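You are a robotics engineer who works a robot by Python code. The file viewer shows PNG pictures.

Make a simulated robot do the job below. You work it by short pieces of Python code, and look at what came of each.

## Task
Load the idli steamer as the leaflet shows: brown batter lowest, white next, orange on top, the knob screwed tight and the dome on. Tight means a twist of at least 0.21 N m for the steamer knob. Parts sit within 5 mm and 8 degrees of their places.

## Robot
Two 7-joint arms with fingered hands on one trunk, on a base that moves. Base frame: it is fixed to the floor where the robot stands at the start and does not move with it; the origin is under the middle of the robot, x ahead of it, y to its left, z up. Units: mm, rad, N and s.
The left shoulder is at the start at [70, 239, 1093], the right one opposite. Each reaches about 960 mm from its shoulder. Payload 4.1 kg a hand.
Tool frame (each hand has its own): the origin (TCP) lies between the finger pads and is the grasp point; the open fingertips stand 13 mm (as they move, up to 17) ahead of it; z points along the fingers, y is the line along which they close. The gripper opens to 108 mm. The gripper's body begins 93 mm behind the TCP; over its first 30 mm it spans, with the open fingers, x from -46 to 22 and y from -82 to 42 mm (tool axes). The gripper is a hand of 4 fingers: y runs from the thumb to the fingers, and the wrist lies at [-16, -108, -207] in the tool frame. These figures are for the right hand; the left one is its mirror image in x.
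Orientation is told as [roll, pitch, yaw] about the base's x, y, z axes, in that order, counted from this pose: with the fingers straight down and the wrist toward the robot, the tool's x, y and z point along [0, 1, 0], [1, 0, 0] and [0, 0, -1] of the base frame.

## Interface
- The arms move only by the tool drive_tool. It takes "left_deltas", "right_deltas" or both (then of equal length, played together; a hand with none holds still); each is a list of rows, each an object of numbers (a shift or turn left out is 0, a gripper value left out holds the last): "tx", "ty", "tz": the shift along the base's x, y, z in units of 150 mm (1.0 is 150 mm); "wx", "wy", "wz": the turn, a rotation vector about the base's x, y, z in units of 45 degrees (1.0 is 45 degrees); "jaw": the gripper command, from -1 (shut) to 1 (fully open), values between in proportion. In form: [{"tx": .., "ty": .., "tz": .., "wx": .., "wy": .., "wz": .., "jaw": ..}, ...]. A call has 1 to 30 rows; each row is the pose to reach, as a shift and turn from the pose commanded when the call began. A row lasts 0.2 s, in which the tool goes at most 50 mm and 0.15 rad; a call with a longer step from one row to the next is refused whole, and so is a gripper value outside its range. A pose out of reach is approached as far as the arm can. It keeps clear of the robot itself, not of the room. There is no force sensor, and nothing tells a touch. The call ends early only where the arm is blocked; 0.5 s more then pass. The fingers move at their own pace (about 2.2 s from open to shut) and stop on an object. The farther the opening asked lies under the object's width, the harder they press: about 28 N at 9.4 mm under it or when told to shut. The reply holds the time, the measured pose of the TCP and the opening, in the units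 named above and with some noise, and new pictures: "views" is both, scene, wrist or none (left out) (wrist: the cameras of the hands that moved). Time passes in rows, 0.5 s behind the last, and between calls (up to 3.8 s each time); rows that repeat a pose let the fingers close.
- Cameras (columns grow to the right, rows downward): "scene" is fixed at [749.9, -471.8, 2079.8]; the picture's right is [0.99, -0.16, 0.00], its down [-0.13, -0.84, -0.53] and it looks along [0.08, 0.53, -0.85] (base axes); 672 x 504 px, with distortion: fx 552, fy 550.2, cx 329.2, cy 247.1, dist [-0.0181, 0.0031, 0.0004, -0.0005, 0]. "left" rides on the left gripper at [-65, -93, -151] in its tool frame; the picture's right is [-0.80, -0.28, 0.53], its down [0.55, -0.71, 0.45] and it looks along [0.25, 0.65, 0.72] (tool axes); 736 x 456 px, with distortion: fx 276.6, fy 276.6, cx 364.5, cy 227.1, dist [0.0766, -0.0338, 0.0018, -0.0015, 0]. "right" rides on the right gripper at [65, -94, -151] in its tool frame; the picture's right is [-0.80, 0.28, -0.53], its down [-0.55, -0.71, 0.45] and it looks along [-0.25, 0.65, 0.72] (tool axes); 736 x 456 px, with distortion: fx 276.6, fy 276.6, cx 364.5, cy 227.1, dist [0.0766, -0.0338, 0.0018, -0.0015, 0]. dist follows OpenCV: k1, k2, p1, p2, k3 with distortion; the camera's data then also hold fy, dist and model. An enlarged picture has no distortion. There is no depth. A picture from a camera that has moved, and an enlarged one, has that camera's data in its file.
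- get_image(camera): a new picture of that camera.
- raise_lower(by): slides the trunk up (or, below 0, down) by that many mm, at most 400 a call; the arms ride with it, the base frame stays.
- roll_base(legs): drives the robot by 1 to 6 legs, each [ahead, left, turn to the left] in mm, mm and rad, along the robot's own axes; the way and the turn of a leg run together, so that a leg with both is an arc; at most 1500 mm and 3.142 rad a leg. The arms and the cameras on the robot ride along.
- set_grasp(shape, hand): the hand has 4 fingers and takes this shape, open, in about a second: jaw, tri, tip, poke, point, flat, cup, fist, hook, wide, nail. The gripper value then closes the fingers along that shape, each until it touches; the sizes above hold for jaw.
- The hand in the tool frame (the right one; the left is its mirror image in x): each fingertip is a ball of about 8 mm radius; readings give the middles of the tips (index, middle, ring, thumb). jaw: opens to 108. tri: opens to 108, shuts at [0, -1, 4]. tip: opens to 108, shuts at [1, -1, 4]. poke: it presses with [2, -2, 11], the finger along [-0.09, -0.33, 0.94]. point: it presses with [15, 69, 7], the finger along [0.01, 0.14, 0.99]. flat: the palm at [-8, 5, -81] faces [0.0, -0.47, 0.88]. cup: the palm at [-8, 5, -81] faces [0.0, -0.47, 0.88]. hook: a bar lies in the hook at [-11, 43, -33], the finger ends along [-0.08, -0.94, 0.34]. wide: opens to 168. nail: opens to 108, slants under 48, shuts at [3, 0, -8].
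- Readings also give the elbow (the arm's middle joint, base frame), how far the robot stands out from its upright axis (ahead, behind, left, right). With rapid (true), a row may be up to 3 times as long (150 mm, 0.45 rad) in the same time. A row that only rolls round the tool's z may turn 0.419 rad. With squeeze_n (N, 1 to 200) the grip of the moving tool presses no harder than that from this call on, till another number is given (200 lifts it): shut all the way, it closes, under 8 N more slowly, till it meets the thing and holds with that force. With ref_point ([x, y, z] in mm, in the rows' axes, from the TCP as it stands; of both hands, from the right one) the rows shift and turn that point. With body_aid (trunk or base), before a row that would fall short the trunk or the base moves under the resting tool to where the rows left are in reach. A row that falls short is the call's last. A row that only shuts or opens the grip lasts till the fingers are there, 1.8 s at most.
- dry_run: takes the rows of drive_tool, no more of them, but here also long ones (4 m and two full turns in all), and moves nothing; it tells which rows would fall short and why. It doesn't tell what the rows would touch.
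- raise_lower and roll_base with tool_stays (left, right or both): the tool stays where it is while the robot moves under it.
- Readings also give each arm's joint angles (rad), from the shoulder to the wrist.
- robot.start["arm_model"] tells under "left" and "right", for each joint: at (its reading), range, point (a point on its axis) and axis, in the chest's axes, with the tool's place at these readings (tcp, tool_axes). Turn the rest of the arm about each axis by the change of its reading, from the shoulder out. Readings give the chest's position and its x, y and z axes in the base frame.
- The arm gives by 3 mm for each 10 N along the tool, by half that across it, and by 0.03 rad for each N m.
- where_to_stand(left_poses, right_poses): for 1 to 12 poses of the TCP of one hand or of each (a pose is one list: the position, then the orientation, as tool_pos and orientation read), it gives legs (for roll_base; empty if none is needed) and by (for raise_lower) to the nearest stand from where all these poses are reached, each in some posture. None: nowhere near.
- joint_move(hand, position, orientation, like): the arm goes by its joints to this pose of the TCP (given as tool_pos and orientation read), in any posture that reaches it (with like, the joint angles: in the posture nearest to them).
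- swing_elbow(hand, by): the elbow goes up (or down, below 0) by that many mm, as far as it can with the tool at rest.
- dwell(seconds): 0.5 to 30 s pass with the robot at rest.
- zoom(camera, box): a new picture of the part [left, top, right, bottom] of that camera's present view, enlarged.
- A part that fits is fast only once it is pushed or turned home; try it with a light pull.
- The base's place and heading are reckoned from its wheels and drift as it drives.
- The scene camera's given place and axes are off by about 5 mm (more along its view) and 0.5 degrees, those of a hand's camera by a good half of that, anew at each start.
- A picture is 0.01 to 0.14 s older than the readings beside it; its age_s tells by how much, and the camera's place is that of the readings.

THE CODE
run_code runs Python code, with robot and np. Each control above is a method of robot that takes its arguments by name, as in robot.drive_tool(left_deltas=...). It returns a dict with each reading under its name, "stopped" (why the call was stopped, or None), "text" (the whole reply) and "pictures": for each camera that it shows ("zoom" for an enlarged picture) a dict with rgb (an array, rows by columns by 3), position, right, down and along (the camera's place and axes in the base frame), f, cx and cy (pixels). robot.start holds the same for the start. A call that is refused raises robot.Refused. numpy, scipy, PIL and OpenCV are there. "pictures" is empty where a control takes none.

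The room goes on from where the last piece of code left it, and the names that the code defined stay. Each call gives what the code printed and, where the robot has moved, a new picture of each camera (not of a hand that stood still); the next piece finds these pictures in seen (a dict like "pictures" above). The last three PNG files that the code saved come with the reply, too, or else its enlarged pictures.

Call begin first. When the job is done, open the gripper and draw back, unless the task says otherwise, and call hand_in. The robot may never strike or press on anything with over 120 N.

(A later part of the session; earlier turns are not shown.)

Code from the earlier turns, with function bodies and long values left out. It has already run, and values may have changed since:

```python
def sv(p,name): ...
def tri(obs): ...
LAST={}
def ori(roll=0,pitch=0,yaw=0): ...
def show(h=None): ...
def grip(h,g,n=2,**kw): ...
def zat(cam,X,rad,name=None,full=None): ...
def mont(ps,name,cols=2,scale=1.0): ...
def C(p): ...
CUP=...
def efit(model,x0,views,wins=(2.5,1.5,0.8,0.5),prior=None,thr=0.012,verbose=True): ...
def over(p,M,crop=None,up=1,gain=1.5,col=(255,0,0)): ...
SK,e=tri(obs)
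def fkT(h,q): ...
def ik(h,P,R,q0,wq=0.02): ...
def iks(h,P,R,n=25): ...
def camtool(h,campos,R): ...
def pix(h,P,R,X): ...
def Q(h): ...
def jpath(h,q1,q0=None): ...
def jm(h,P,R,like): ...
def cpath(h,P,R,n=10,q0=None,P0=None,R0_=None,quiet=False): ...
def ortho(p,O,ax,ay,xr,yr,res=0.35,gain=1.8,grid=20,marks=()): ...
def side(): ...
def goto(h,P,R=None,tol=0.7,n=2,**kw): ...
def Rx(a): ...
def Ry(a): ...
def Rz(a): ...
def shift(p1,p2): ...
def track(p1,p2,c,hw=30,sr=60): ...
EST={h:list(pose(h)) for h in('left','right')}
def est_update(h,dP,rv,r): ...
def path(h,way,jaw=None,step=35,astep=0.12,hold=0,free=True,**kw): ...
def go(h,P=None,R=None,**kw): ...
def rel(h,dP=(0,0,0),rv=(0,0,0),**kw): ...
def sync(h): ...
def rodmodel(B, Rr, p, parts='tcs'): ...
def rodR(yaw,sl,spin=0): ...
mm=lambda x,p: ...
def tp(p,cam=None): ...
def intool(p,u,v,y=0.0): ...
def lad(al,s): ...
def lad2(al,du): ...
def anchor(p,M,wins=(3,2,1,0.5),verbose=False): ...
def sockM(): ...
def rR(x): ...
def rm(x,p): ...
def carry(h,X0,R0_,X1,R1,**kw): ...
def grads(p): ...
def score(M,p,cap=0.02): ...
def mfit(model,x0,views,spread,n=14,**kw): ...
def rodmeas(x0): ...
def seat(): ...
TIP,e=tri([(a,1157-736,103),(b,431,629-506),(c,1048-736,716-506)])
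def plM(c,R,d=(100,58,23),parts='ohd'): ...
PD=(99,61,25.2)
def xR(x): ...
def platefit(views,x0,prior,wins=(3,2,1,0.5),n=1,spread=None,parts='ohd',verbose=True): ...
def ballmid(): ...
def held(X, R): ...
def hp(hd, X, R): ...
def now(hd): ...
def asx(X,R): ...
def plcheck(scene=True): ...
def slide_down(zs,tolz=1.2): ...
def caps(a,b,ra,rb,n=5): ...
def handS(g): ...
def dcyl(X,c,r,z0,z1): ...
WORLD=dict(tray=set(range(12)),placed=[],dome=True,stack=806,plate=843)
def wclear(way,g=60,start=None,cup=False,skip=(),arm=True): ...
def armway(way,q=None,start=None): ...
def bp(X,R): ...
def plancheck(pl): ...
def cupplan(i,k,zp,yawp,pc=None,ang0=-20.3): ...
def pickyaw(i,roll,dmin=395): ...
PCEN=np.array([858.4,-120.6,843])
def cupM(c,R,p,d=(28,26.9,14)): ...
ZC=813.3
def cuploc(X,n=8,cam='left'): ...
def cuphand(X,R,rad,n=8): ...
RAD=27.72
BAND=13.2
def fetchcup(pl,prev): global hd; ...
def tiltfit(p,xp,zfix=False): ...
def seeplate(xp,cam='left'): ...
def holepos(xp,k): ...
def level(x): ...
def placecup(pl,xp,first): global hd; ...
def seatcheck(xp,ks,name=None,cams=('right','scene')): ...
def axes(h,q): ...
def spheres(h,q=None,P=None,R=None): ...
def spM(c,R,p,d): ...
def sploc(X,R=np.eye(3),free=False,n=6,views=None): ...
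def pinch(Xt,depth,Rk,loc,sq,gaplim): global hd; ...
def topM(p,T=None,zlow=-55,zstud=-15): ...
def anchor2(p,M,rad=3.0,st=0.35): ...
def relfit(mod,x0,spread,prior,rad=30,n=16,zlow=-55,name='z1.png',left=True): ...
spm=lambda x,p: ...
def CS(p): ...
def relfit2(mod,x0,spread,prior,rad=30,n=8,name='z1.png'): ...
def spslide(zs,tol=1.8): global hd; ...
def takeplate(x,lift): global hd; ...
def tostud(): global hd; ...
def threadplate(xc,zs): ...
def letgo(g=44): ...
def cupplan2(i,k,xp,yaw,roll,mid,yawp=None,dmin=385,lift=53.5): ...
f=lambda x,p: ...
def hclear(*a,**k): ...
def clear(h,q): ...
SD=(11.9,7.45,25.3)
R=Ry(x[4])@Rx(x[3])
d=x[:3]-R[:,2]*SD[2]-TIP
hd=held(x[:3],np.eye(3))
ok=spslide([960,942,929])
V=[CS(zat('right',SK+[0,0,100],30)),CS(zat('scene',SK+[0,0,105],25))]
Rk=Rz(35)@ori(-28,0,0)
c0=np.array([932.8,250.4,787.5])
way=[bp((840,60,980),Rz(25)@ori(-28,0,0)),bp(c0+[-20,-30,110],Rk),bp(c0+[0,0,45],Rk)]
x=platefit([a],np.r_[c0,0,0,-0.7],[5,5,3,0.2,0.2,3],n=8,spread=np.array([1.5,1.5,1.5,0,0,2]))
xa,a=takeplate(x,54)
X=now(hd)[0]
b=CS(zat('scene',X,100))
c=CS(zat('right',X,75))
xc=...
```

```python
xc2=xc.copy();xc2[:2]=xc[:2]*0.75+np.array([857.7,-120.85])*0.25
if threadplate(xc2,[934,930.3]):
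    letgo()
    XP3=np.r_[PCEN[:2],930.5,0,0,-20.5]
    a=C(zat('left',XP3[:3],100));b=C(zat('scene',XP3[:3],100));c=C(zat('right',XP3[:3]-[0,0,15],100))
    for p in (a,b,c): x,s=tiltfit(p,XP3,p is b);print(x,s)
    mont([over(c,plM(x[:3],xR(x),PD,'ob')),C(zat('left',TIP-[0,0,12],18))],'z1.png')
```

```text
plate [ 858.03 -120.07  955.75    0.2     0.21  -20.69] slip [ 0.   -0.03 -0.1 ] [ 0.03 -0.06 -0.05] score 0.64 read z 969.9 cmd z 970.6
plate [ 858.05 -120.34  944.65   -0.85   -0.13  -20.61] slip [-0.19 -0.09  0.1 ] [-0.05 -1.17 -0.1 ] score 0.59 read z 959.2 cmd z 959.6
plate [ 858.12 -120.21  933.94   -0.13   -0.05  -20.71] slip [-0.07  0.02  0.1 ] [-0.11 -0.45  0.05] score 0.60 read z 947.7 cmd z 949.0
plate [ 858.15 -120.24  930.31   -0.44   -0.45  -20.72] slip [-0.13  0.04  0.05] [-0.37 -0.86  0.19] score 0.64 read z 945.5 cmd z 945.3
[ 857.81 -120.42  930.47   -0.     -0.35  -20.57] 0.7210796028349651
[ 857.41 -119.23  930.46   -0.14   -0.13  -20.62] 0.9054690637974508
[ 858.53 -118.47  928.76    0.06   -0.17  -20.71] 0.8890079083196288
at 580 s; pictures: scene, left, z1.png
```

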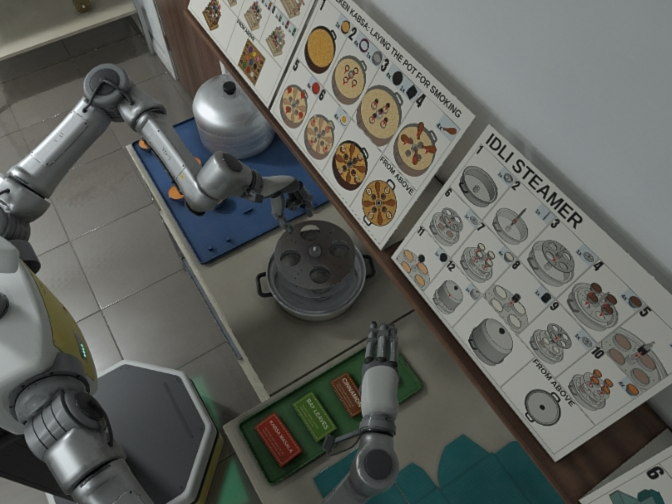

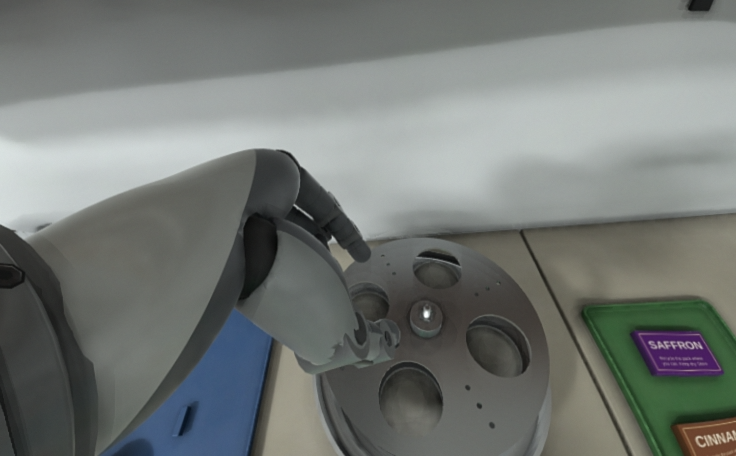

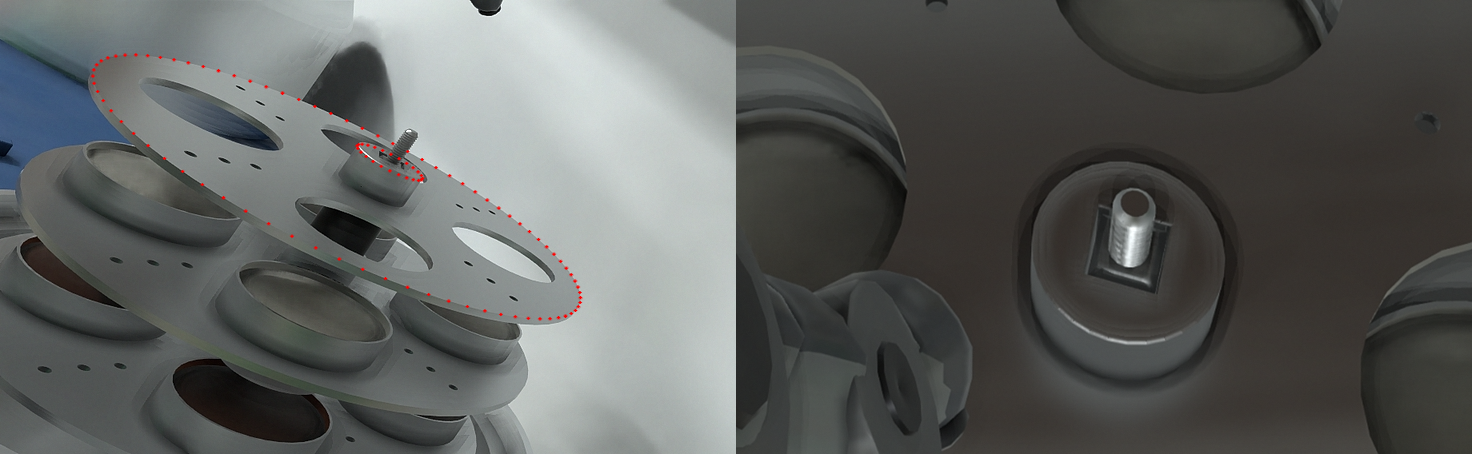

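```python
BALL=np.array([1.3,-0.8,4.2])
XP3=np.r_[857.9,-120.2,930.3,0,0,-20.6]
def seeplate(xp,cam='left'):
    c=C(zat('right',xp[:3],85));xr,s=tiltfit(c,np.r_[xp[:3]+[0.5,1.5,-1.5],xp[3:]])
    a=C(zat(cam,xp[:3],105));f=lambda x,p:plM(x[:3],xR(np.r_[x[:3],xr[3:]]),PD,'ohd');best=None
    for d in [(0,0,0),(1.5,0,0),(-1.5,0,0),(0,1.5,0),(0,-1.5,0)]:
        x=efit(f,xp[:3]+d,[a],wins=(2,1,0.5),prior=[2,2,0.7],verbose=False);s2=score(f(x,a),a)
        if best is None or s2>best[0]: best=(s2,x)
    print('   scores %.2f %.2f'%(s,best[0]));return np.r_[best[1],xr[3:]],a
L3=[lambda:cupplan2(7,'B',XP3,15,-18,[(765,100,0),(850,20,15)]),
    lambda:cupplan2(2,'D',XP3,0,5,[(725,120,0),(735,-110,0),(775,-185,0)]),
    lambda:cupplan2(5,'C',XP3,30,-10,[(700,380,10,930),(720,90,10),(755,-60,30)]),
    lambda:cupplan2(9,'A',XP3,35,-25,[(725,300,25,940),(780,100,35),(905,10,35)])]
sav=set(WORLD['tray'])
for f in L3:
    pl=f();plancheck(pl);WORLD['tray'].discard(pl['i'])
WORLD['tray']=sav
```

```text
pick yaw (0, 41, 93, 423)
7 B pick {'shelf': 196, 'wall': 265, 'rod': 369, 'dome': 93, 'cups': 41, 'pot': 249}
   carry {'shelf': 50, 'wall': 138, 'rod': 34, 'dome': 104, 'cups': 59, 'pot': 113} down {'shelf': 50, 'wall': 135, 'rod': 35, 'dome': 360, 'cups': 35, 'pot': 91}
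   arm [ 1.15  1.51 -1.67  2.19  0.52 -0.53  1.69] [ 90. 189.  42. 403.] 0.0 [ 1.67  0.71 -1.61  1.82  0.96 -1.14  2.06] [ 54. 130.  61. 300.] 0.0
pick yaw (-35, 63, 136, 391)
2 D pick {'shelf': 245, 'wall': 354, 'rod': 430, 'dome': 136, 'cups': 63, 'pot': 310}
   carry {'shelf': 71, 'wall': 177, 'rod': 34, 'dome': 144, 'cups': 59, 'pot': 113} down {'shelf': 71, 'wall': 174, 'rod': 33, 'dome': 514, 'cups': 34, 'pot': 94}
   arm [ 1.24  1.73 -1.85  2.32  0.66 -0.39  0.78] [ 95. 205.  48. 424.] 0.0 [ 1.87  0.33 -1.66  1.57  1.21 -1.3   1.7 ] [ 71. 166.  67. 153.] 0.002
pick yaw (0, 109, 101, 521)
5 C pick {'shelf': 267, 'wall': 346, 'rod': 665, 'dome': 101, 'cups': 109, 'pot': 553}
   carry {'shelf': 110, 'wall': 221, 'rod': 34, 'dome': 77, 'cups': 59, 'pot': 113} down {'shelf': 110, 'wall': 218, 'rod': 31, 'dome': 419, 'cups': 35, 'pot': 91}
   arm [ 1.33  1.88 -1.93  1.93  1.75 -0.25  0.21] [ 99. 209.  45. 472.] 0.001 [ 1.8   0.54 -1.62  1.92  1.15 -1.5   2.39] [ 98. 215.  64. 230.] 0.001
pick yaw (35, 430, 26, 437)
9 A pick {'shelf': 223, 'wall': 280, 'rod': 489, 'dome': 26, 'cups': 430, 'pot': 390}
   carry {'shelf': 31, 'wall': 114, 'rod': 25, 'dome': 30, 'cups': 59, 'pot': 113} down {'shelf': 31, 'wall': 110, 'rod': 26, 'dome': 426, 'cups': 35, 'pot': 91}
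   arm [ 1.03  1.69 -1.7   2.1   0.25 -0.56  2.34] [ 95. 195.  39. 432.] 0.0 [ 1.68  0.43 -1.57  1.56  0.93 -1.33  2.39] [ 29. 111.  58. 213.] 0.0
at 580 s; pictures: none, as the robot has not moved
```

```python
go('left',*bp((810,20,990),Rz(10)@ori(-20,0,0)))
pl=L3[0]();fetchcup(pl,None);placecup(pl,XP3,True);prev=pl
pl=L3[1]();fetchcup(pl,prev);placecup(pl,XP3,False);prev=pl
path('left',pl['via'][::-1],step=30,astep=0.1);seatcheck(XP3,'BD','z1.png')
```

```text
pick yaw (0, 41, 93, 422)
way {'shelf': 106, 'wall': 203, 'rod': 137, 'dome': 93, 'cups': 17, 'pot': 132} [119. 212.  67. 467.] 0.0
fit [743.32 257.74  27.73] | med/inl 0.05/82%
score 0.70
fit [743.22 258.34  27.82] | med/inl 0.04/71%
score 0.65
err [-0.72  1.12 -0.35]
50.8 [[0.1, 31.6, 5.2], [8.3, -2.8, -62.0], [26.5, -6.1, -69.8], [3.4, -36.2, 3.4]]
fit [740.39 257.88 851.15  -0.2    3.4 ] | med/inl 0.06/66%
score 0.57
in hand [-2.83  0.01  2.94]
gap 50.7
   scores 0.91 0.71
plate seen [-0.13  0.56 -0.31  0.09 -0.17 -0.04]
fit [880.39 -62.77 959.17   1.06  -0.51] | med/inl 0.04/66%
score 0.56
   scores 0.88 0.70
cup-hole [ 1.25  0.03 27.95] tilt [ 1.06 -0.51]
   scores 0.83 0.74
fit [880.38 -63.17 940.76  -2.77   0.12] | med/inl 0.04/81%
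score 0.72
plate now [-0.32  0.02  1.18 -3.14  0.84  0.01] SEATED: rim - hole [ 1.37 -0.23 12.73] tilt to plate 0.8
pick yaw (-35, 63, 136, 392)
way {'shelf': 50, 'wall': 135, 'rod': 45, 'dome': 136, 'cups': 16, 'pot': 130} [ 60. 137.  73. 327.] 0.0
fit [666.05 334.33  27.78] | med/inl 0.04/100%
score 0.95
fit [665.08 333.2   27.6 ] | med/inl 0.04/84%
score 0.74
err [-1.79 -2.03 -0.02]
51.2 [[-0.3, 31.3, 3.5], [9.0, -2.6, -63.9], [27.2, -4.5, -70.6], [3.4, -35.6, 3.0]]
fit [664.89 334.57 847.32  -3.08   2.52] | med/inl 0.12/69%
score 0.38
in hand [-0.28  1.81 -2.04]
gap 50.8
   scores 0.83 0.44
plate seen [-0.31  1.93  0.45 -3.16  0.81 -0.06]
fit [ 836.37 -173.87  963.47   -1.86   -1.25] | med/inl 0.05/66%
score 0.56
   scores 0.75 0.46
cup-hole [-0.77  1.53 28.83] tilt [-1.86 -1.25]
   scores 0.82 0.51
fit [ 835.   -176.61  943.89    0.18   -0.27] | med/inl 0.05/95%
score 0.90
plate now [-0.19  1.35 -0.59 -0.03 -0.05 -0.36] SEATED: rim - hole [-0.53 -1.07 14.17] tilt to plate 0.3
right plate [ 0.78  0.8  -1.79 -0.   -0.03 -0.3 ] 0.80
scene plate [-0.25  0.66 -0.05 -0.16  0.13 -0.21] 0.87
B rim - hole [ 0.8  -1.03 13.28] tilt [ 0.06 -0.12] score 0.84
D rim - hole [-0.12  0.1  12.5 ] tilt [-0.24 -0.28] score 0.90
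at 631 s; pictures: scene, left, z1.png
```

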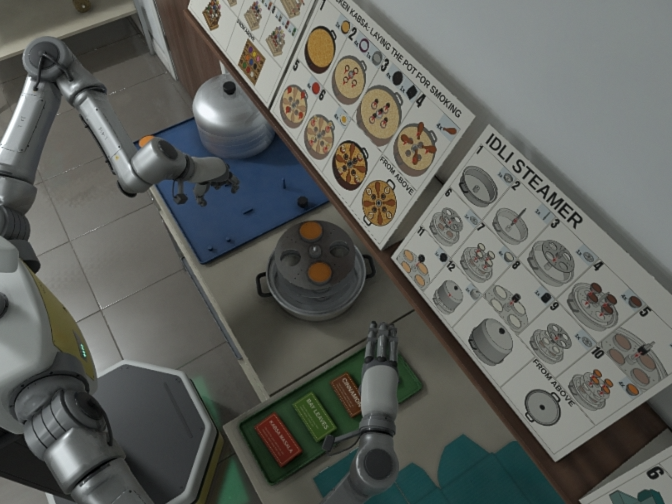

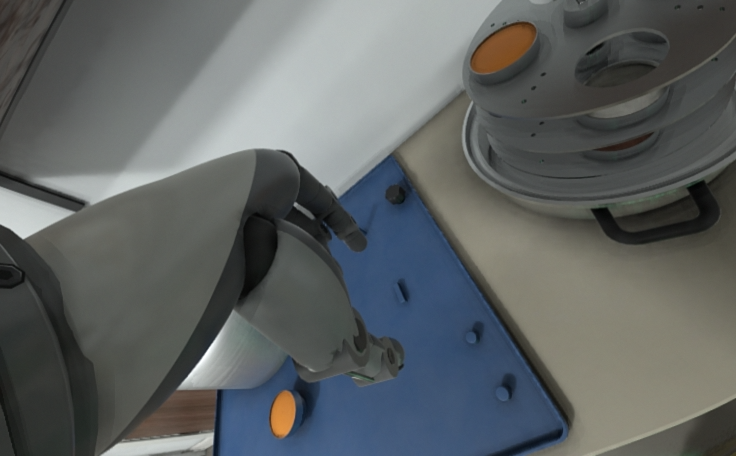

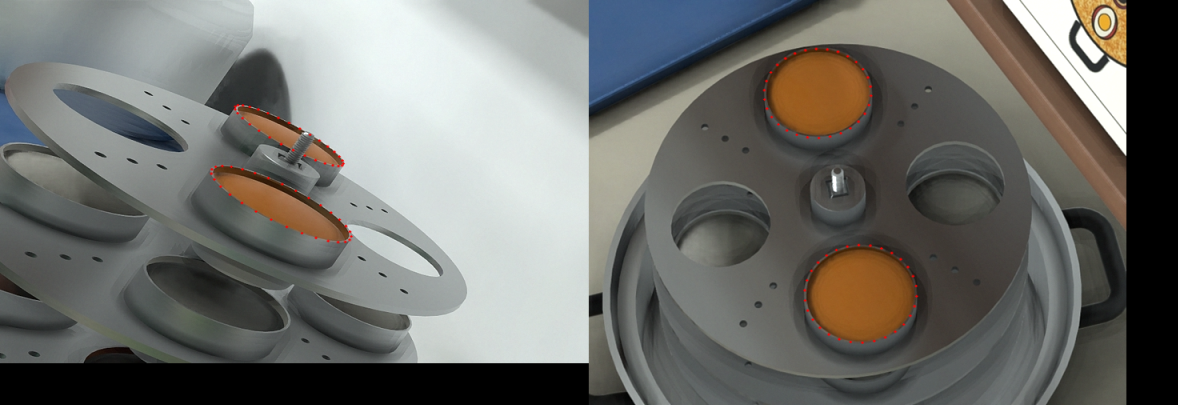

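```python
pl=L3[2]();fetchcup(pl,None);placecup(pl,XP3,True);prev=pl
pl=L3[3]();fetchcup(pl,prev);show('left');print(clear('left',Q('left')));placecup(pl,XP3,False);prev=pl
path('left',pl['via'][::-1][:2],step=30,astep=0.1);seatcheck(XP3,'ABCD','z1.png')
```

```text
pick yaw (0, 109, 101, 521)
way {'shelf': 151, 'wall': 285, 'rod': 242, 'dome': 80, 'cups': 17, 'pot': 181} [167. 293.  70. 571.] 0.001
fit [665.01 553.54  27.72] | med/inl 0.09/50%
score 0.34
fit [664.52 555.07  27.57] | med/inl 0.12/46%
score 0.27
err [-0.51  1.81 -1.52]
48.0 [[0.0, 28.1, 3.4], [7.5, -3.6, -63.4], [26.7, -5.1, -71.0], [3.8, -37.1, 3.5]]
fit [664.76 555.26 846.82  -8.57   0.46] | med/inl 0.09/30%
score 0.18
in hand [ 0.24 -0.63 -0.73]
Traceback (most recent call last):
  File "code94", line 2, in <module>
    pl=L3[2]();fetchcup(pl,None);placecup(pl,XP3,True);prev=pl
               ~~~~~~~~^^^^^^^^^
  File "code64", line 34, in fetchcup
    X,R,b=cuphand(*now(hd),RAD);print('in hand',X-now(hd)[0]);assert np.linalg.norm(X-now(hd)[0])<4.5 and np.abs(asx(X,R)[3:5]).max()<6
                                                                     ^^^^^^^^^^^^^^^^^^^^^^^^^^^^^^^^^^^^^^^^^^^^^^^^^^^^^^^^^^^^^^^^^^
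AssertionError
at 643 s; pictures: scene, left, 1198_zoom.png, 1201_zoom.png, 1208_zoom.png
```

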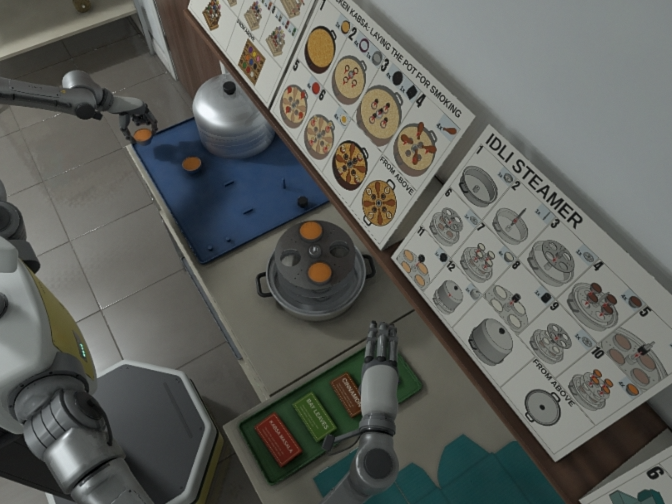

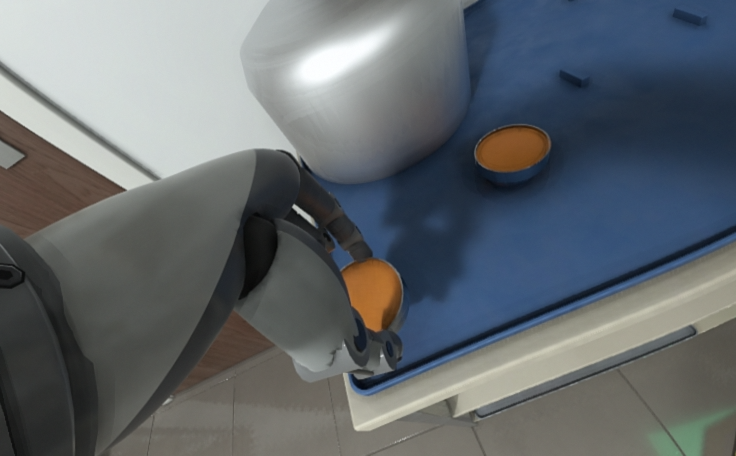

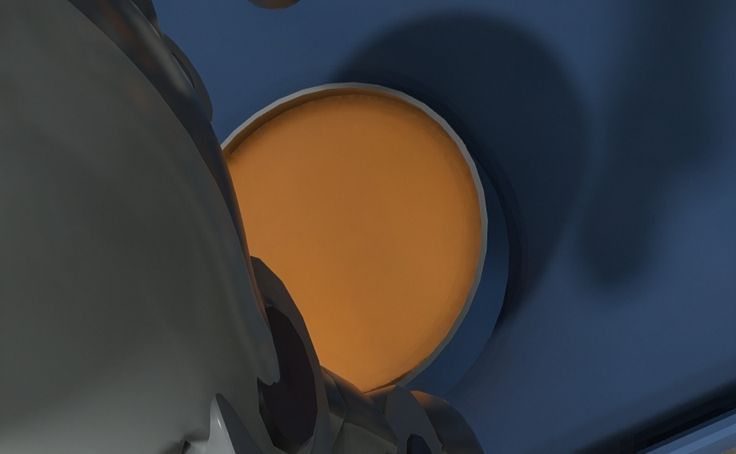

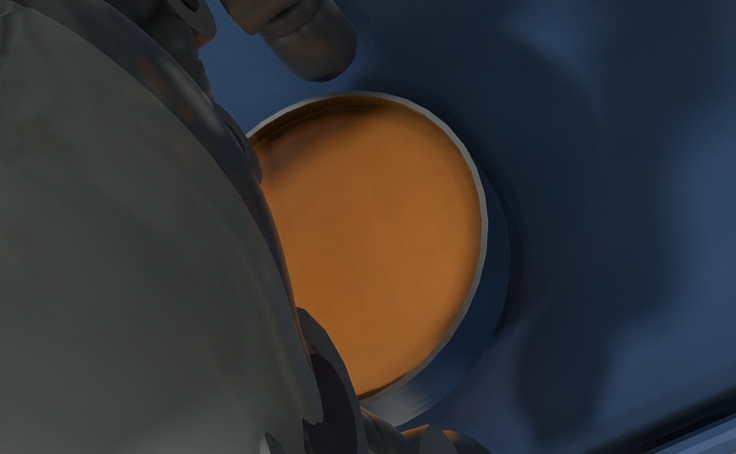

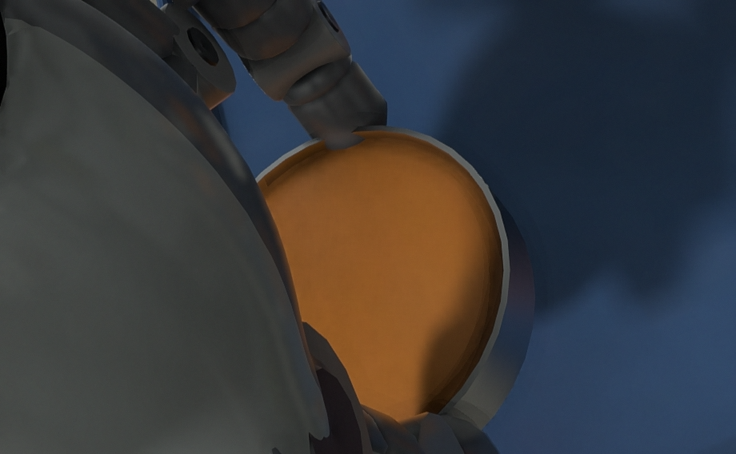

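```python
X,R=now(hd);a=C(zat('left',X,42));c=C(zat('scene',X,40))
f=lambda x,p:cupM(x[:3],Ry(x[4])@Rx(x[3]),p,(x[5],x[5]-1.12,BAND))
x=mfit(f,np.r_[X,0,0,RAD],[a],np.array([4,4,3,8,8,0]),n=60,wins=(2,1,0.6,0.4),prior=[5,5,4,10,10,0.01]);print(x[:3]-X)
xs_=mfit(f,x,[c],np.array([3,3,0,3,3,0.5]),n=30,wins=(2,1,0.6),prior=[5,5,0.01,10,10,1])
P,Rt=EST['left'];print(P+np.array(LAST['left_fingertips'])[[0,3]]@Rt.T,LAST['left_finger_gap'])
mont([over(a,f(x,a)),over(c,f(xs_,c),110,2)],'z1.png')
```

```text
fit [662.58 562.62 844.53   6.69   5.77  27.72] | med/inl 0.16/52%
score 0.38
[-1.94  6.73 -3.01]
fit [661.84 565.98 844.53  -2.34   2.04  27.59] | med/inl 0.29/63%
score 0.92
[[693.33 554.67 843.08]
 [628.   558.57 843.01]] 48.0
at 643 s; pictures: z1.png
```

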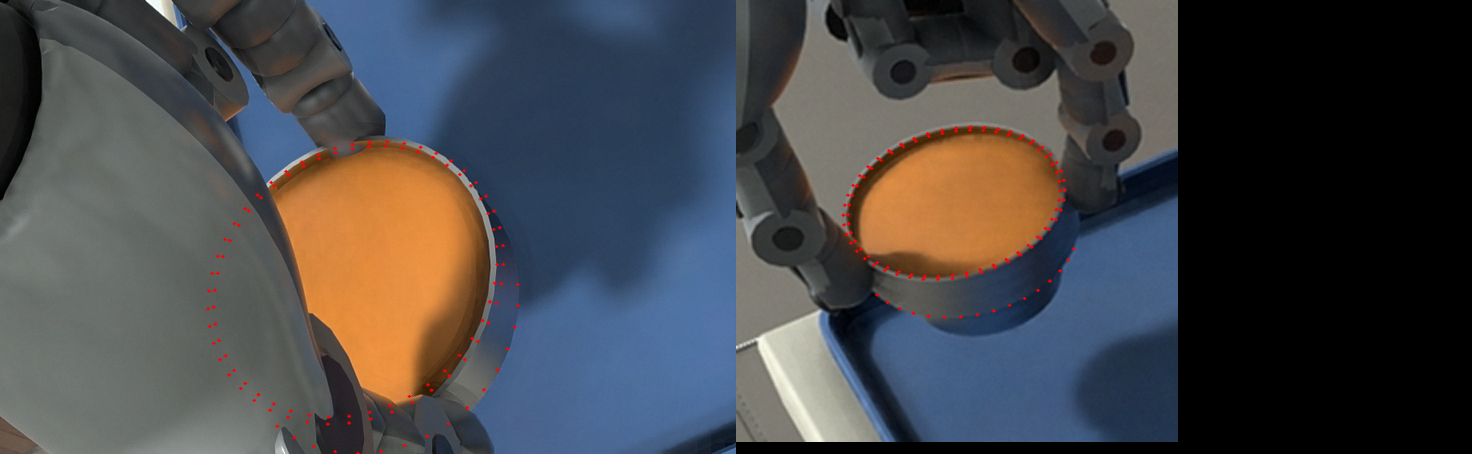

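```python
rel('left',(0,0,-25),step=8);rel('left',(0,0,-8.5),step=2.5,free=False);grip('left',68);rel('left',(0,0,28),step=8)
rel('left',(-1,7,0))
a=C(zat('left',[664,563,ZC],42));c=C(zat('scene',[664,563,ZC],40))
f=lambda x,p:cupM(np.r_[x[:2],ZC],np.eye(3),p,(RAD,RAD-1.12,BAND))
x=mfit(f,[664,563],[a],np.array([5,5]),n=30,wins=(2,1,0.6,0.4),prior=[5,5]);xs_=mfit(f,x,[c],np.array([4,4]),n=15,wins=(2,1,0.6),prior=[5,5])
c9=C(zat('scene',CUP[9],40));x9=mfit(f,CUP[9][:2],[c9],np.array([4,4]),n=15,wins=(2,1,0.6),prior=[5,5])
mont([over(a,f(x,a)),over(c,f(xs_,c),110,2)],'z1.png',scale=0.7)
```

```text
fit [661.02 562.61] | med/inl 0.06/88%
score 0.76
fit [662.51 563.08] | med/inl 0.14/74%
score 0.96
fit [745.18 409.55] | med/inl 0.17/69%
score 0.97
at 649 s; pictures: scene, left, z1.png
```

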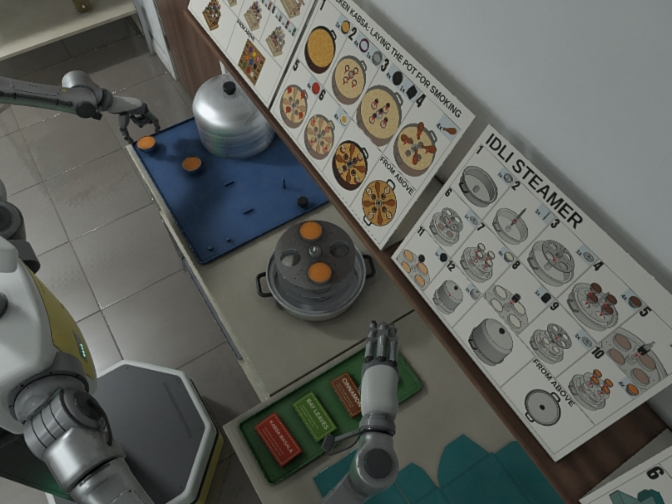

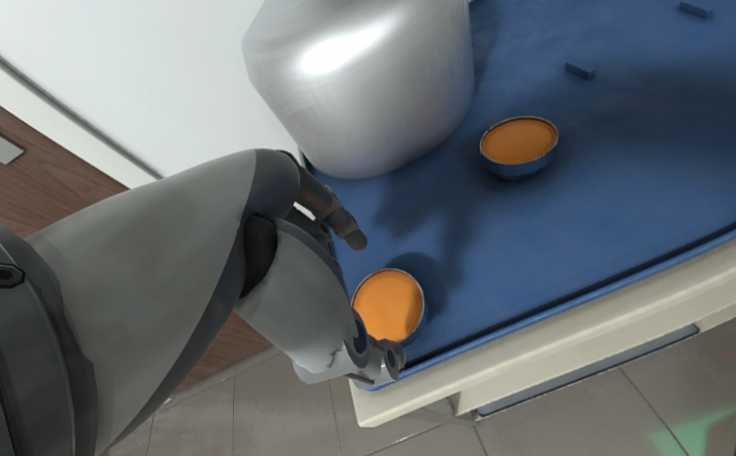

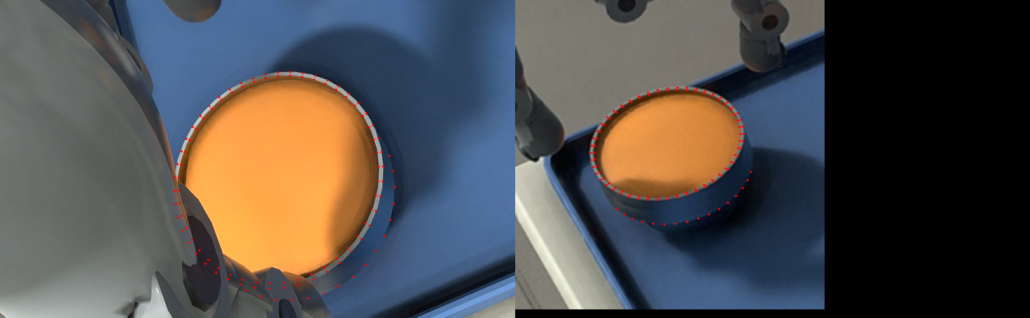

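```python
CUP[5][:2]=x
pl=L3[2]();fetchcup(pl,None);placecup(pl,XP3,True);prev=pl
pl=L3[3]();fetchcup(pl,prev);show('left');print(clear('left',Q('left')));placecup(pl,XP3,False);prev=pl
path('left',pl['via'][::-1][:2],step=30,astep=0.1);seatcheck(XP3,'ABCD','z1.png')
```

```text
pick yaw (0, 120, 108, 523)
way {'shelf': 262, 'wall': 347, 'rod': 676, 'dome': 106, 'cups': 17, 'pot': 563} [250. 340.  70. 577.] 0.0
fit [662.07 562.63  27.92] | med/inl 0.04/90%
score 0.82
fit [661.26 562.49  27.71] | med/inl 0.04/75%
score 0.70
err [-0.84 -0.13  0.13]
50.8 [[-0.6, 30.9, 5.4], [9.1, -2.6, -63.5], [26.5, -4.2, -70.5], [3.9, -37.0, 2.8]]
fit [659.64 563.13 848.18   0.44  -0.59] | med/inl 0.04/72%
score 0.60
in hand [-2.11 -0.09 -0.36]
gap 50.3
   scores 0.80 0.63
plate seen [ 0.05  1.09  0.38 -0.04 -0.06 -0.3 ]
fit [802.19 -96.18 962.07   0.6   -0.75] | med/inl 0.05/70%
score 0.59
   scores 0.68 0.68
cup-hole [ 1.84  2.95 32.64] tilt [ 0.6  -0.75]
   scores 0.72 0.71
fit [ 797.77 -100.58  941.87   -0.01   -2.02] | med/inl 0.04/84%
score 0.77
plate now [-2.45 -0.64 -0.17 -0.49 -1.82  0.14] SEATED: rim - hole [ 0.29 -1.15 13.74] tilt to plate 0.5
pick yaw (35, 425, 26, 439)
way {'shelf': 110, 'wall': 217, 'rod': 40, 'dome': 26, 'cups': 16, 'pot': 130} [105. 226.  64. 248.] 0.0
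fit [744.55 408.6   27.68] | med/inl 0.05/81%
score 0.64
fit [744.74 408.43  27.63] | med/inl 0.04/77%
score 0.69
err [ 0.53 -0.69 -1.17]
50.3 [[-0.6, 30.3, 5.2], [8.7, -4.3, -61.2], [26.8, -5.0, -70.3], [3.4, -37.0, 3.5]]
fit [742.87 407.89 848.97   0.11   2.45] | med/inl 0.09/67%
score 0.55
in hand [-1.96 -0.93 -0.38]
gap 50.2
left [ 914.41 -143.28  990.8 ] [-25.04   0.17  34.98] gap 50.2 tip q [ 1.73  0.45 -1.49  1.56  0.99 -1.39  2.33] elb [ 639.2   197.55 1189.3 ]
[ 28. 116. 218. 215.]
   scores 0.73 0.37
plate seen [-1.61  0.79 -0.37 -0.46 -1.85 -0.08]
fit [ 914.18 -139.73  961.13    0.1     3.93] | med/inl 0.13/66%
score 0.60
   scores 0.64 0.38
cup-hole [ 0.88  1.78 28.89] tilt [0.1  3.93]
   scores 0.60 0.41
fit [ 915.91 -142.55  942.23    2.19    3.73] | med/inl 0.08/64%
score 0.60
plate now [ 0.33  1.02 -0.16  0.22 -0.06 -0.84] SEATED: rim - hole [ 1.23 -0.62 12.12] tilt to plate 4.3
right plate [ 1.06  1.58 -1.66  0.27 -0.09 -1.03] 0.59
scene plate [-0.26  0.76 -0.04  0.07  0.02 -1.1 ] 0.84
A rim - hole [-0.15 -0.67 12.9 ] tilt [ 0.11 -0.3 ] score 0.87
B rim - hole [ 1.16  0.01 13.03] tilt [ 0.37 -0.2 ] score 0.84
C rim - hole [ 0.61 -0.2  12.75] tilt [-0.23 -0.18] score 0.89
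D rim - hole [ 0.02  0.36 12.38] tilt [-0.2 -0.2] score 0.90
at 704 s; pictures: scene, left, z1.png
```

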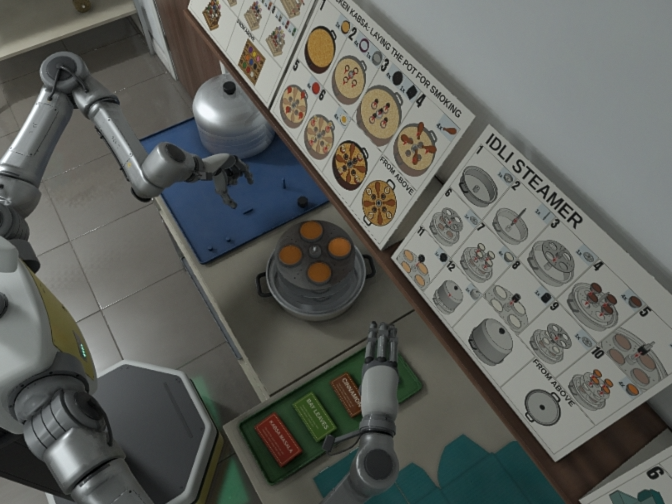

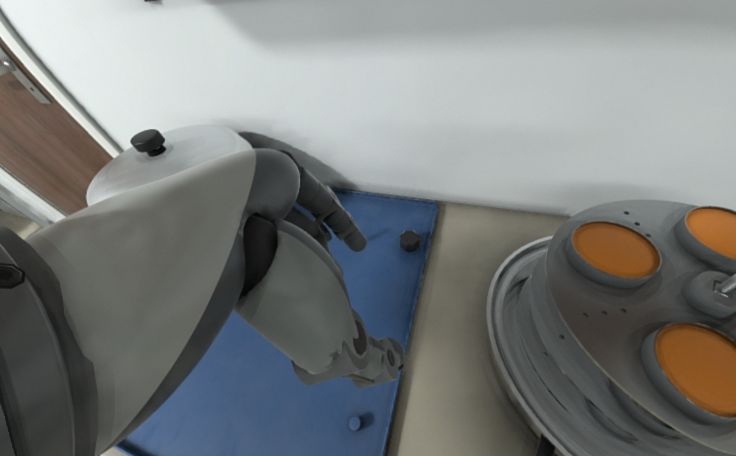

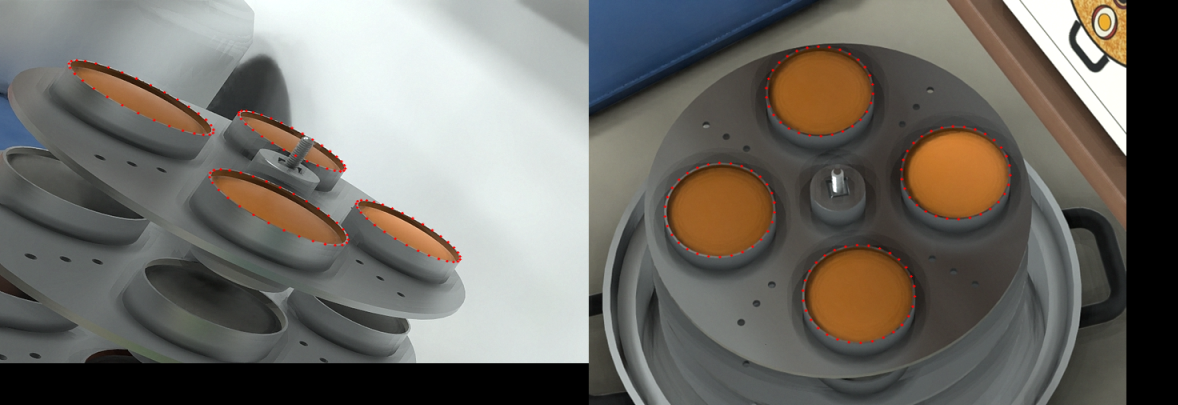

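```python
BALL=np.array([0.3,-0.8,3.6]);KN=np.array([955,115,809.])
a1=C(zat('left',KN-[0,0,10],25))
for roll in (0,-15,-25,-35):
    out=[]
    for sgn in (1,-1):
        q,e=ik('left',bp(np.r_[TIP[:2],975],Rz(15)@ori(roll,0,0))[0],Rz(15)@ori(roll,0,0),np.array([1.7,0.68,-1.49,1.87,0.94,-1.18,2.2]))
        for yaw in range(15,15+sgn*100,sgn*10):
            R=Rz(yaw)@ori(roll,0,0);q,e=ik('left',bp(np.r_[TIP[:2],975],R)[0],R,q);c=clear('left',q);out.append((yaw,int(c[0]),int(c[3]),round(float(e),2),round(float(q[5]),1),round(float(q[6]),1)))
    print(roll,[o for o in sorted(set(out)) if o[1]>5 and o[3]<0.02])
grip('left',48)
Rk=Rz(20)@ori(-25,0,0)
way=[bp(KN+[-20,0,70],Rk),bp(KN+[0,0,22],Rk)];print(wclear(way,48),armway(way));path('left',way[:1],step=25);go('left',*way[1],step=10)
a2=C(zat('left',KN-[0,0,10],25));b=C(zat('scene',KN,25))
mont([np.clip(p['rgb']*2.5,0,255).astype(np.uint8) for p in (a1,a2)],'z1.png')
```

```text
0 [(-45, 16, 270, 0.0, -0.9, 0.7), (-35, 30, 277, 0.0, -0.9, 1.0), (-25, 42, 267, 0.0, -1.0, 1.2), (-15, 51, 247, 0.0, -1.1, 1.4), (-5, 56, 228, 0.0, -1.2, 1.6), (5, 58, 211, 0.0, -1.3, 1.7), (15, 58, 196, 0.0, -1.4, 1.8), (25, 55, 184, 0.0, -1.5, 2.0), (35, 48, 177, 0.0, -1.6, 2.1), (45, 38, 174, 0.0, -1.7, 2.2), (55, 26, 177, 0.0, -1.8, 2.3), (65, 11, 177, 0.0, -1.9, 2.4)]
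-15 [(-25, 22, 297, 0.0, -0.8, 1.2), (-15, 39, 287, 0.0, -0.9, 1.5), (-5, 54, 271, 0.0, -1.0, 1.7), (5, 66, 255, 0.0, -1.1, 1.9), (15, 73, 239, 0.0, -1.3, 2.0), (25, 73, 225, 0.0, -1.4, 2.2), (35, 64, 213, 0.0, -1.5, 2.3), (45, 54, 203, 0.0, -1.6, 2.5), (55, 45, 197, 0.0, -1.7, 2.6), (65, 38, 194, 0.0, -1.8, 2.7), (75, 33, 181, 0.0, -1.9, 2.8), (85, 33, 165, 0.0, -1.9, 2.9), (95, 15, 152, 0.0, -2.0, 3.0)]
-25 [(-25, 16, 302, 0.0, -0.7, 1.2), (-15, 36, 302, 0.0, -0.8, 1.5), (-5, 56, 299, 0.0, -0.9, 1.8), (5, 72, 284, 0.0, -1.0, 2.0), (15, 86, 268, 0.0, -1.2, 2.2), (25, 83, 252, 0.0, -1.3, 2.3), (35, 77, 237, 0.0, -1.4, 2.5), (45, 69, 224, 0.0, -1.6, 2.6), (55, 60, 213, 0.0, -1.7, 2.7), (65, 50, 204, 0.0, -1.8, 2.9), (75, 42, 192, 0.0, -1.9, 3.0), (105, 31, 125, 0.0, -1.6, 3.0)]
-35 [(-35, 8, 302, 0.0, -0.7, 0.7), (-25, 21, 302, 0.0, -0.6, 1.1), (-15, 41, 302, 0.0, -0.6, 1.6), (-5, 62, 303, 0.0, -0.7, 1.9), (5, 83, 303, 0.0, -0.9, 2.1), (15, 95, 296, 0.0, -1.1, 2.3), (25, 95, 279, 0.0, -1.3, 2.5), (35, 93, 262, 0.0, -1.4, 2.6), (45, 88, 245, 0.0, -1.6, 2.7), (55, 81, 230, 0.0, -1.7, 2.9), (65, 72, 216, 0.0, -1.9, 3.0)]
{'shelf': 91, 'wall': 69, 'rod': 186, 'dome': 156, 'cups': 113, 'pot': 98} (array([ 1.33,  0.92, -1.58,  1.64,  0.72, -0.79,  1.97]), array([ 95.,  60.,  60., 465.]), np.float64(0.0))
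at 709 s; pictures: scene, left, z1.png
```

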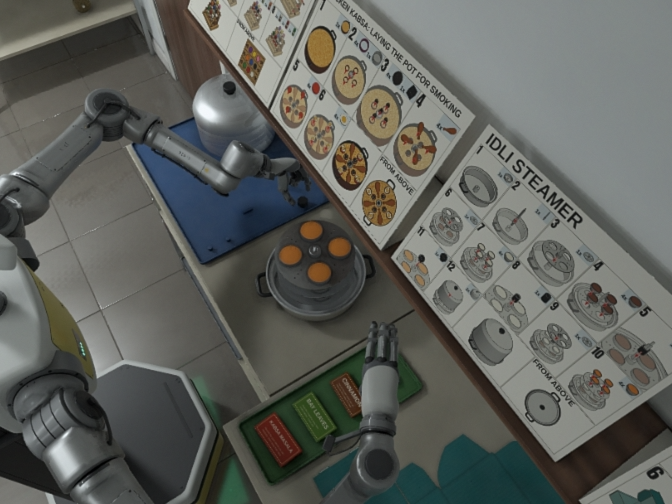

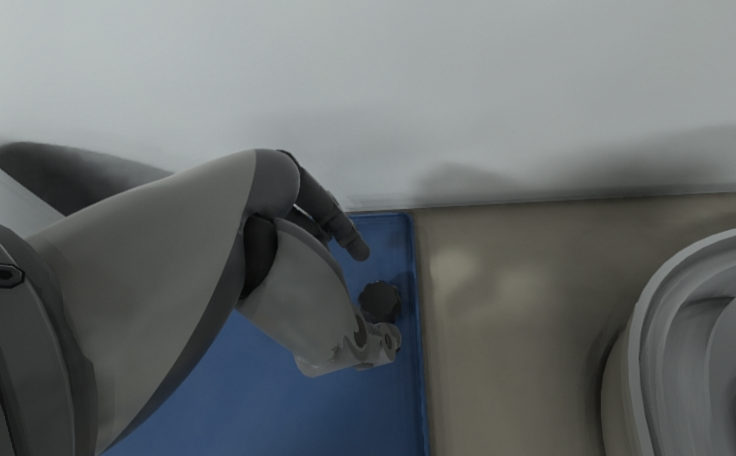

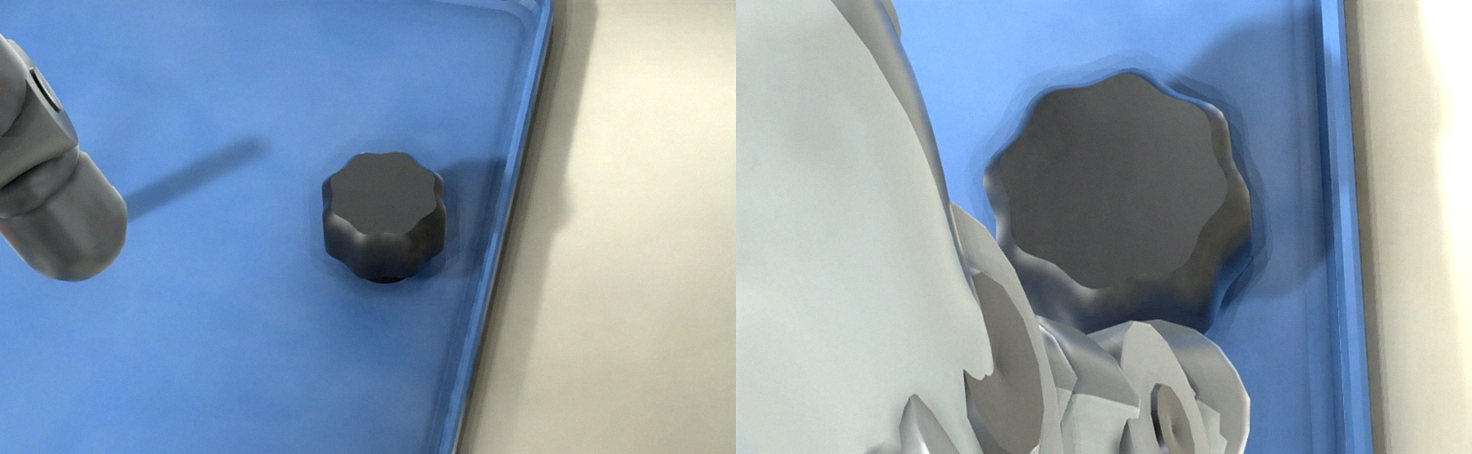

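```python
def star(c,R,r0,am,ph,n=64,a0=0,a1=2*np.pi):
    t=np.linspace(a0,a1,n,endpoint=False);r=r0+am*np.cos(8*(t-ph));dr=-8*am*np.sin(8*(t-ph))
    P=np.c_[r*np.cos(t),r*np.sin(t),0*t];Tn=np.c_[dr*np.cos(t)-r*np.sin(t),dr*np.sin(t)+r*np.cos(t),0*t];Tn/=np.linalg.norm(Tn,axis=1)[:,None]
    return np.c_[np.array(c)+P@R.T,Tn@R.T]
X,e=tri([(a1,384,194),(a2,1113-736,181)]);print(X,e)
f=lambda x,p:star(x[:3],np.eye(3),x[3],x[4],np.radians(x[5]))
for p in (a2,a1,b):
    x=mfit(f,np.r_[X,15,0.7,0],[p],np.array([1,1,0,0.5,0,22]),n=16,wins=(1.5,0.8,0.4),prior=[3,3,0.02,1,0.3,20],thr=0.005)
    if p is a2: xk=x
mont([over(a2,f(xk,a2),200,1,2.5),over(b,f(x,b),66,3,2.5)],'z1.png')
```

```text
[956.04 114.17 811.53] [0.58 0.58]
fit [954.95 113.3  811.53  15.15   0.82  -6.34] | med/inl 0.13/95%
score 0.69
fit [955.52 114.45 811.53  14.11   0.67 -10.24] | med/inl 0.12/95%
score 0.75
fit [956.16 113.11 811.53  15.23   0.73  -6.35] | med/inl 0.13/81%
score 0.83
at 709 s; pictures: z1.png
```

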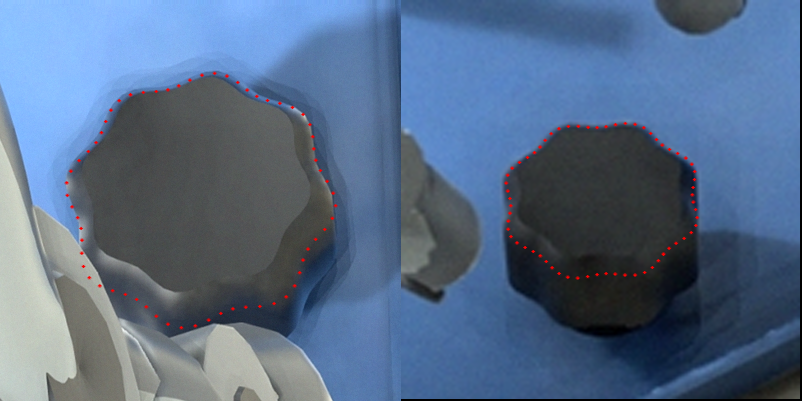

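```python
def knM(c,R,p,ph,d=(13.7,15.2,2.0)):
    v=(p['position']-c)@R;a=np.arctan2(v[1],v[0])
    return np.vstack([star(c,R,d[0],0.7,np.radians(ph),48),star(np.array(c)-R[:,2]*d[2],R,d[1],0.8,np.radians(ph),48)])
f=lambda x,p:knM(x[:3],np.eye(3),p,x[3],x[4:7])
xk=mfit(f,[956,114,811,-6.3,13.7,15.2,2],[a2,a1,b],np.array([1,1,1.5,2,0.4,0.2,0.5]),n=16,wins=(1.2,0.7,0.4),prior=[3,3,3,5,1,1,1],thr=0.004)
KD=tuple(xk[4:7]);PH=xk[3];KN=xk[:3]
def knloc(X,ph=None,n=8):
    a=C(zat('left',X-[0,0,5],24));f=lambda x,p:knM(np.r_[x[:2],X[2]],np.eye(3),p,x[2],KD)
    x=mfit(f,np.r_[X[:2],PH],[a],np.array([1.5,1.5,3]),n=n,wins=(1.2,0.7,0.4),prior=[3,3,5],thr=0.004);return np.r_[x[:2],X[2]],np.eye(3),a
Rk=Rz(PH+22.5)@ori(-20,0,0)
go('left',*bp(KN+[0,0,20],Rk),step=10)
pinch(KN,8,Rk,knloc,10,(22,33))
rel('left',(-10,0,45),step=12);print(LAST['left_finger_gap'],LAST['left_fingertips'])
Rl=Rz(25)@ori(-20,0,0)
way=[bp((860,70,930),Rl),bp((830,20,995),Rl),bp(np.r_[TIP[:2],992],Rl)]
cl=wclear(way,30);print(cl,armway(way));assert min(cl.values())>15
path('left',way[:2],step=25,astep=0.08)
for cam,p in (('right',C(zat('right',TIP-[0,0,8],25))),('scene',C(zat('scene',TIP,25)))): globals()['top_'+cam]=p
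path('left',way[2:],step=20);print(LAST['left_finger_gap'],LAST['left_fingertips'])
X,R=now(hd);c=C(zat('right',X-[0,0,25],32));a=C(zat('left',X-[0,0,5],24));b=C(zat('scene',X,25))
dirv=X-c['position'];dirv[2]=0;dirv/=np.linalg.norm(dirv);axr=np.array([dirv[1],-dirv[0],0])
print(X);mont([ortho(c,X,axr,[0,0,-1],(-40,40),(-10,62),res=0.14,grid=10,gain=2.2),over(a,knM(X,R,a,PH,KD),255,1,2.5)],'z1.png')
```

```text
fit [956.7  114.99 811.5   -7.3   13.37  15.24   2.77] | med/inl 0.15/84% 0.13/97% 0.17/81%
score 0.69
fit [957.16 114.97  -6.39] | med/inl 0.13/97%
score 0.69
fit [956.75 115.    -8.12] | med/inl 0.10/96%
score 0.76
err [-0.45  0.09 -0.76]
26.8 [[-0.1, 20.0, 3.5], [9.3, -3.9, -62.4], [27.7, -5.6, -70.0], [0.4, -22.4, 2.6]]
26.8 [[-0.1, 20.0, 3.5], [10.1, -2.6, -63.9], [27.6, -4.2, -71.0], [1.1, -22.2, 1.9]]
{'shelf': 71, 'wall': 79, 'rod': 28, 'dome': 164, 'cups': 40, 'pot': 86} (array([ 1.69,  0.56, -1.48,  1.79,  0.99, -1.4 ,  2.24]), array([ 69.,  87., 108., 242.]), np.float64(0.0))
26.8 [[-0.1, 20.0, 3.5], [10.1, -2.6, -63.9], [27.6, -4.2, -71.0], [1.1, -22.2, 1.9]]
[ 856.03 -120.21  996.72]
at 721 s; pictures: scene, left, z1.png
```

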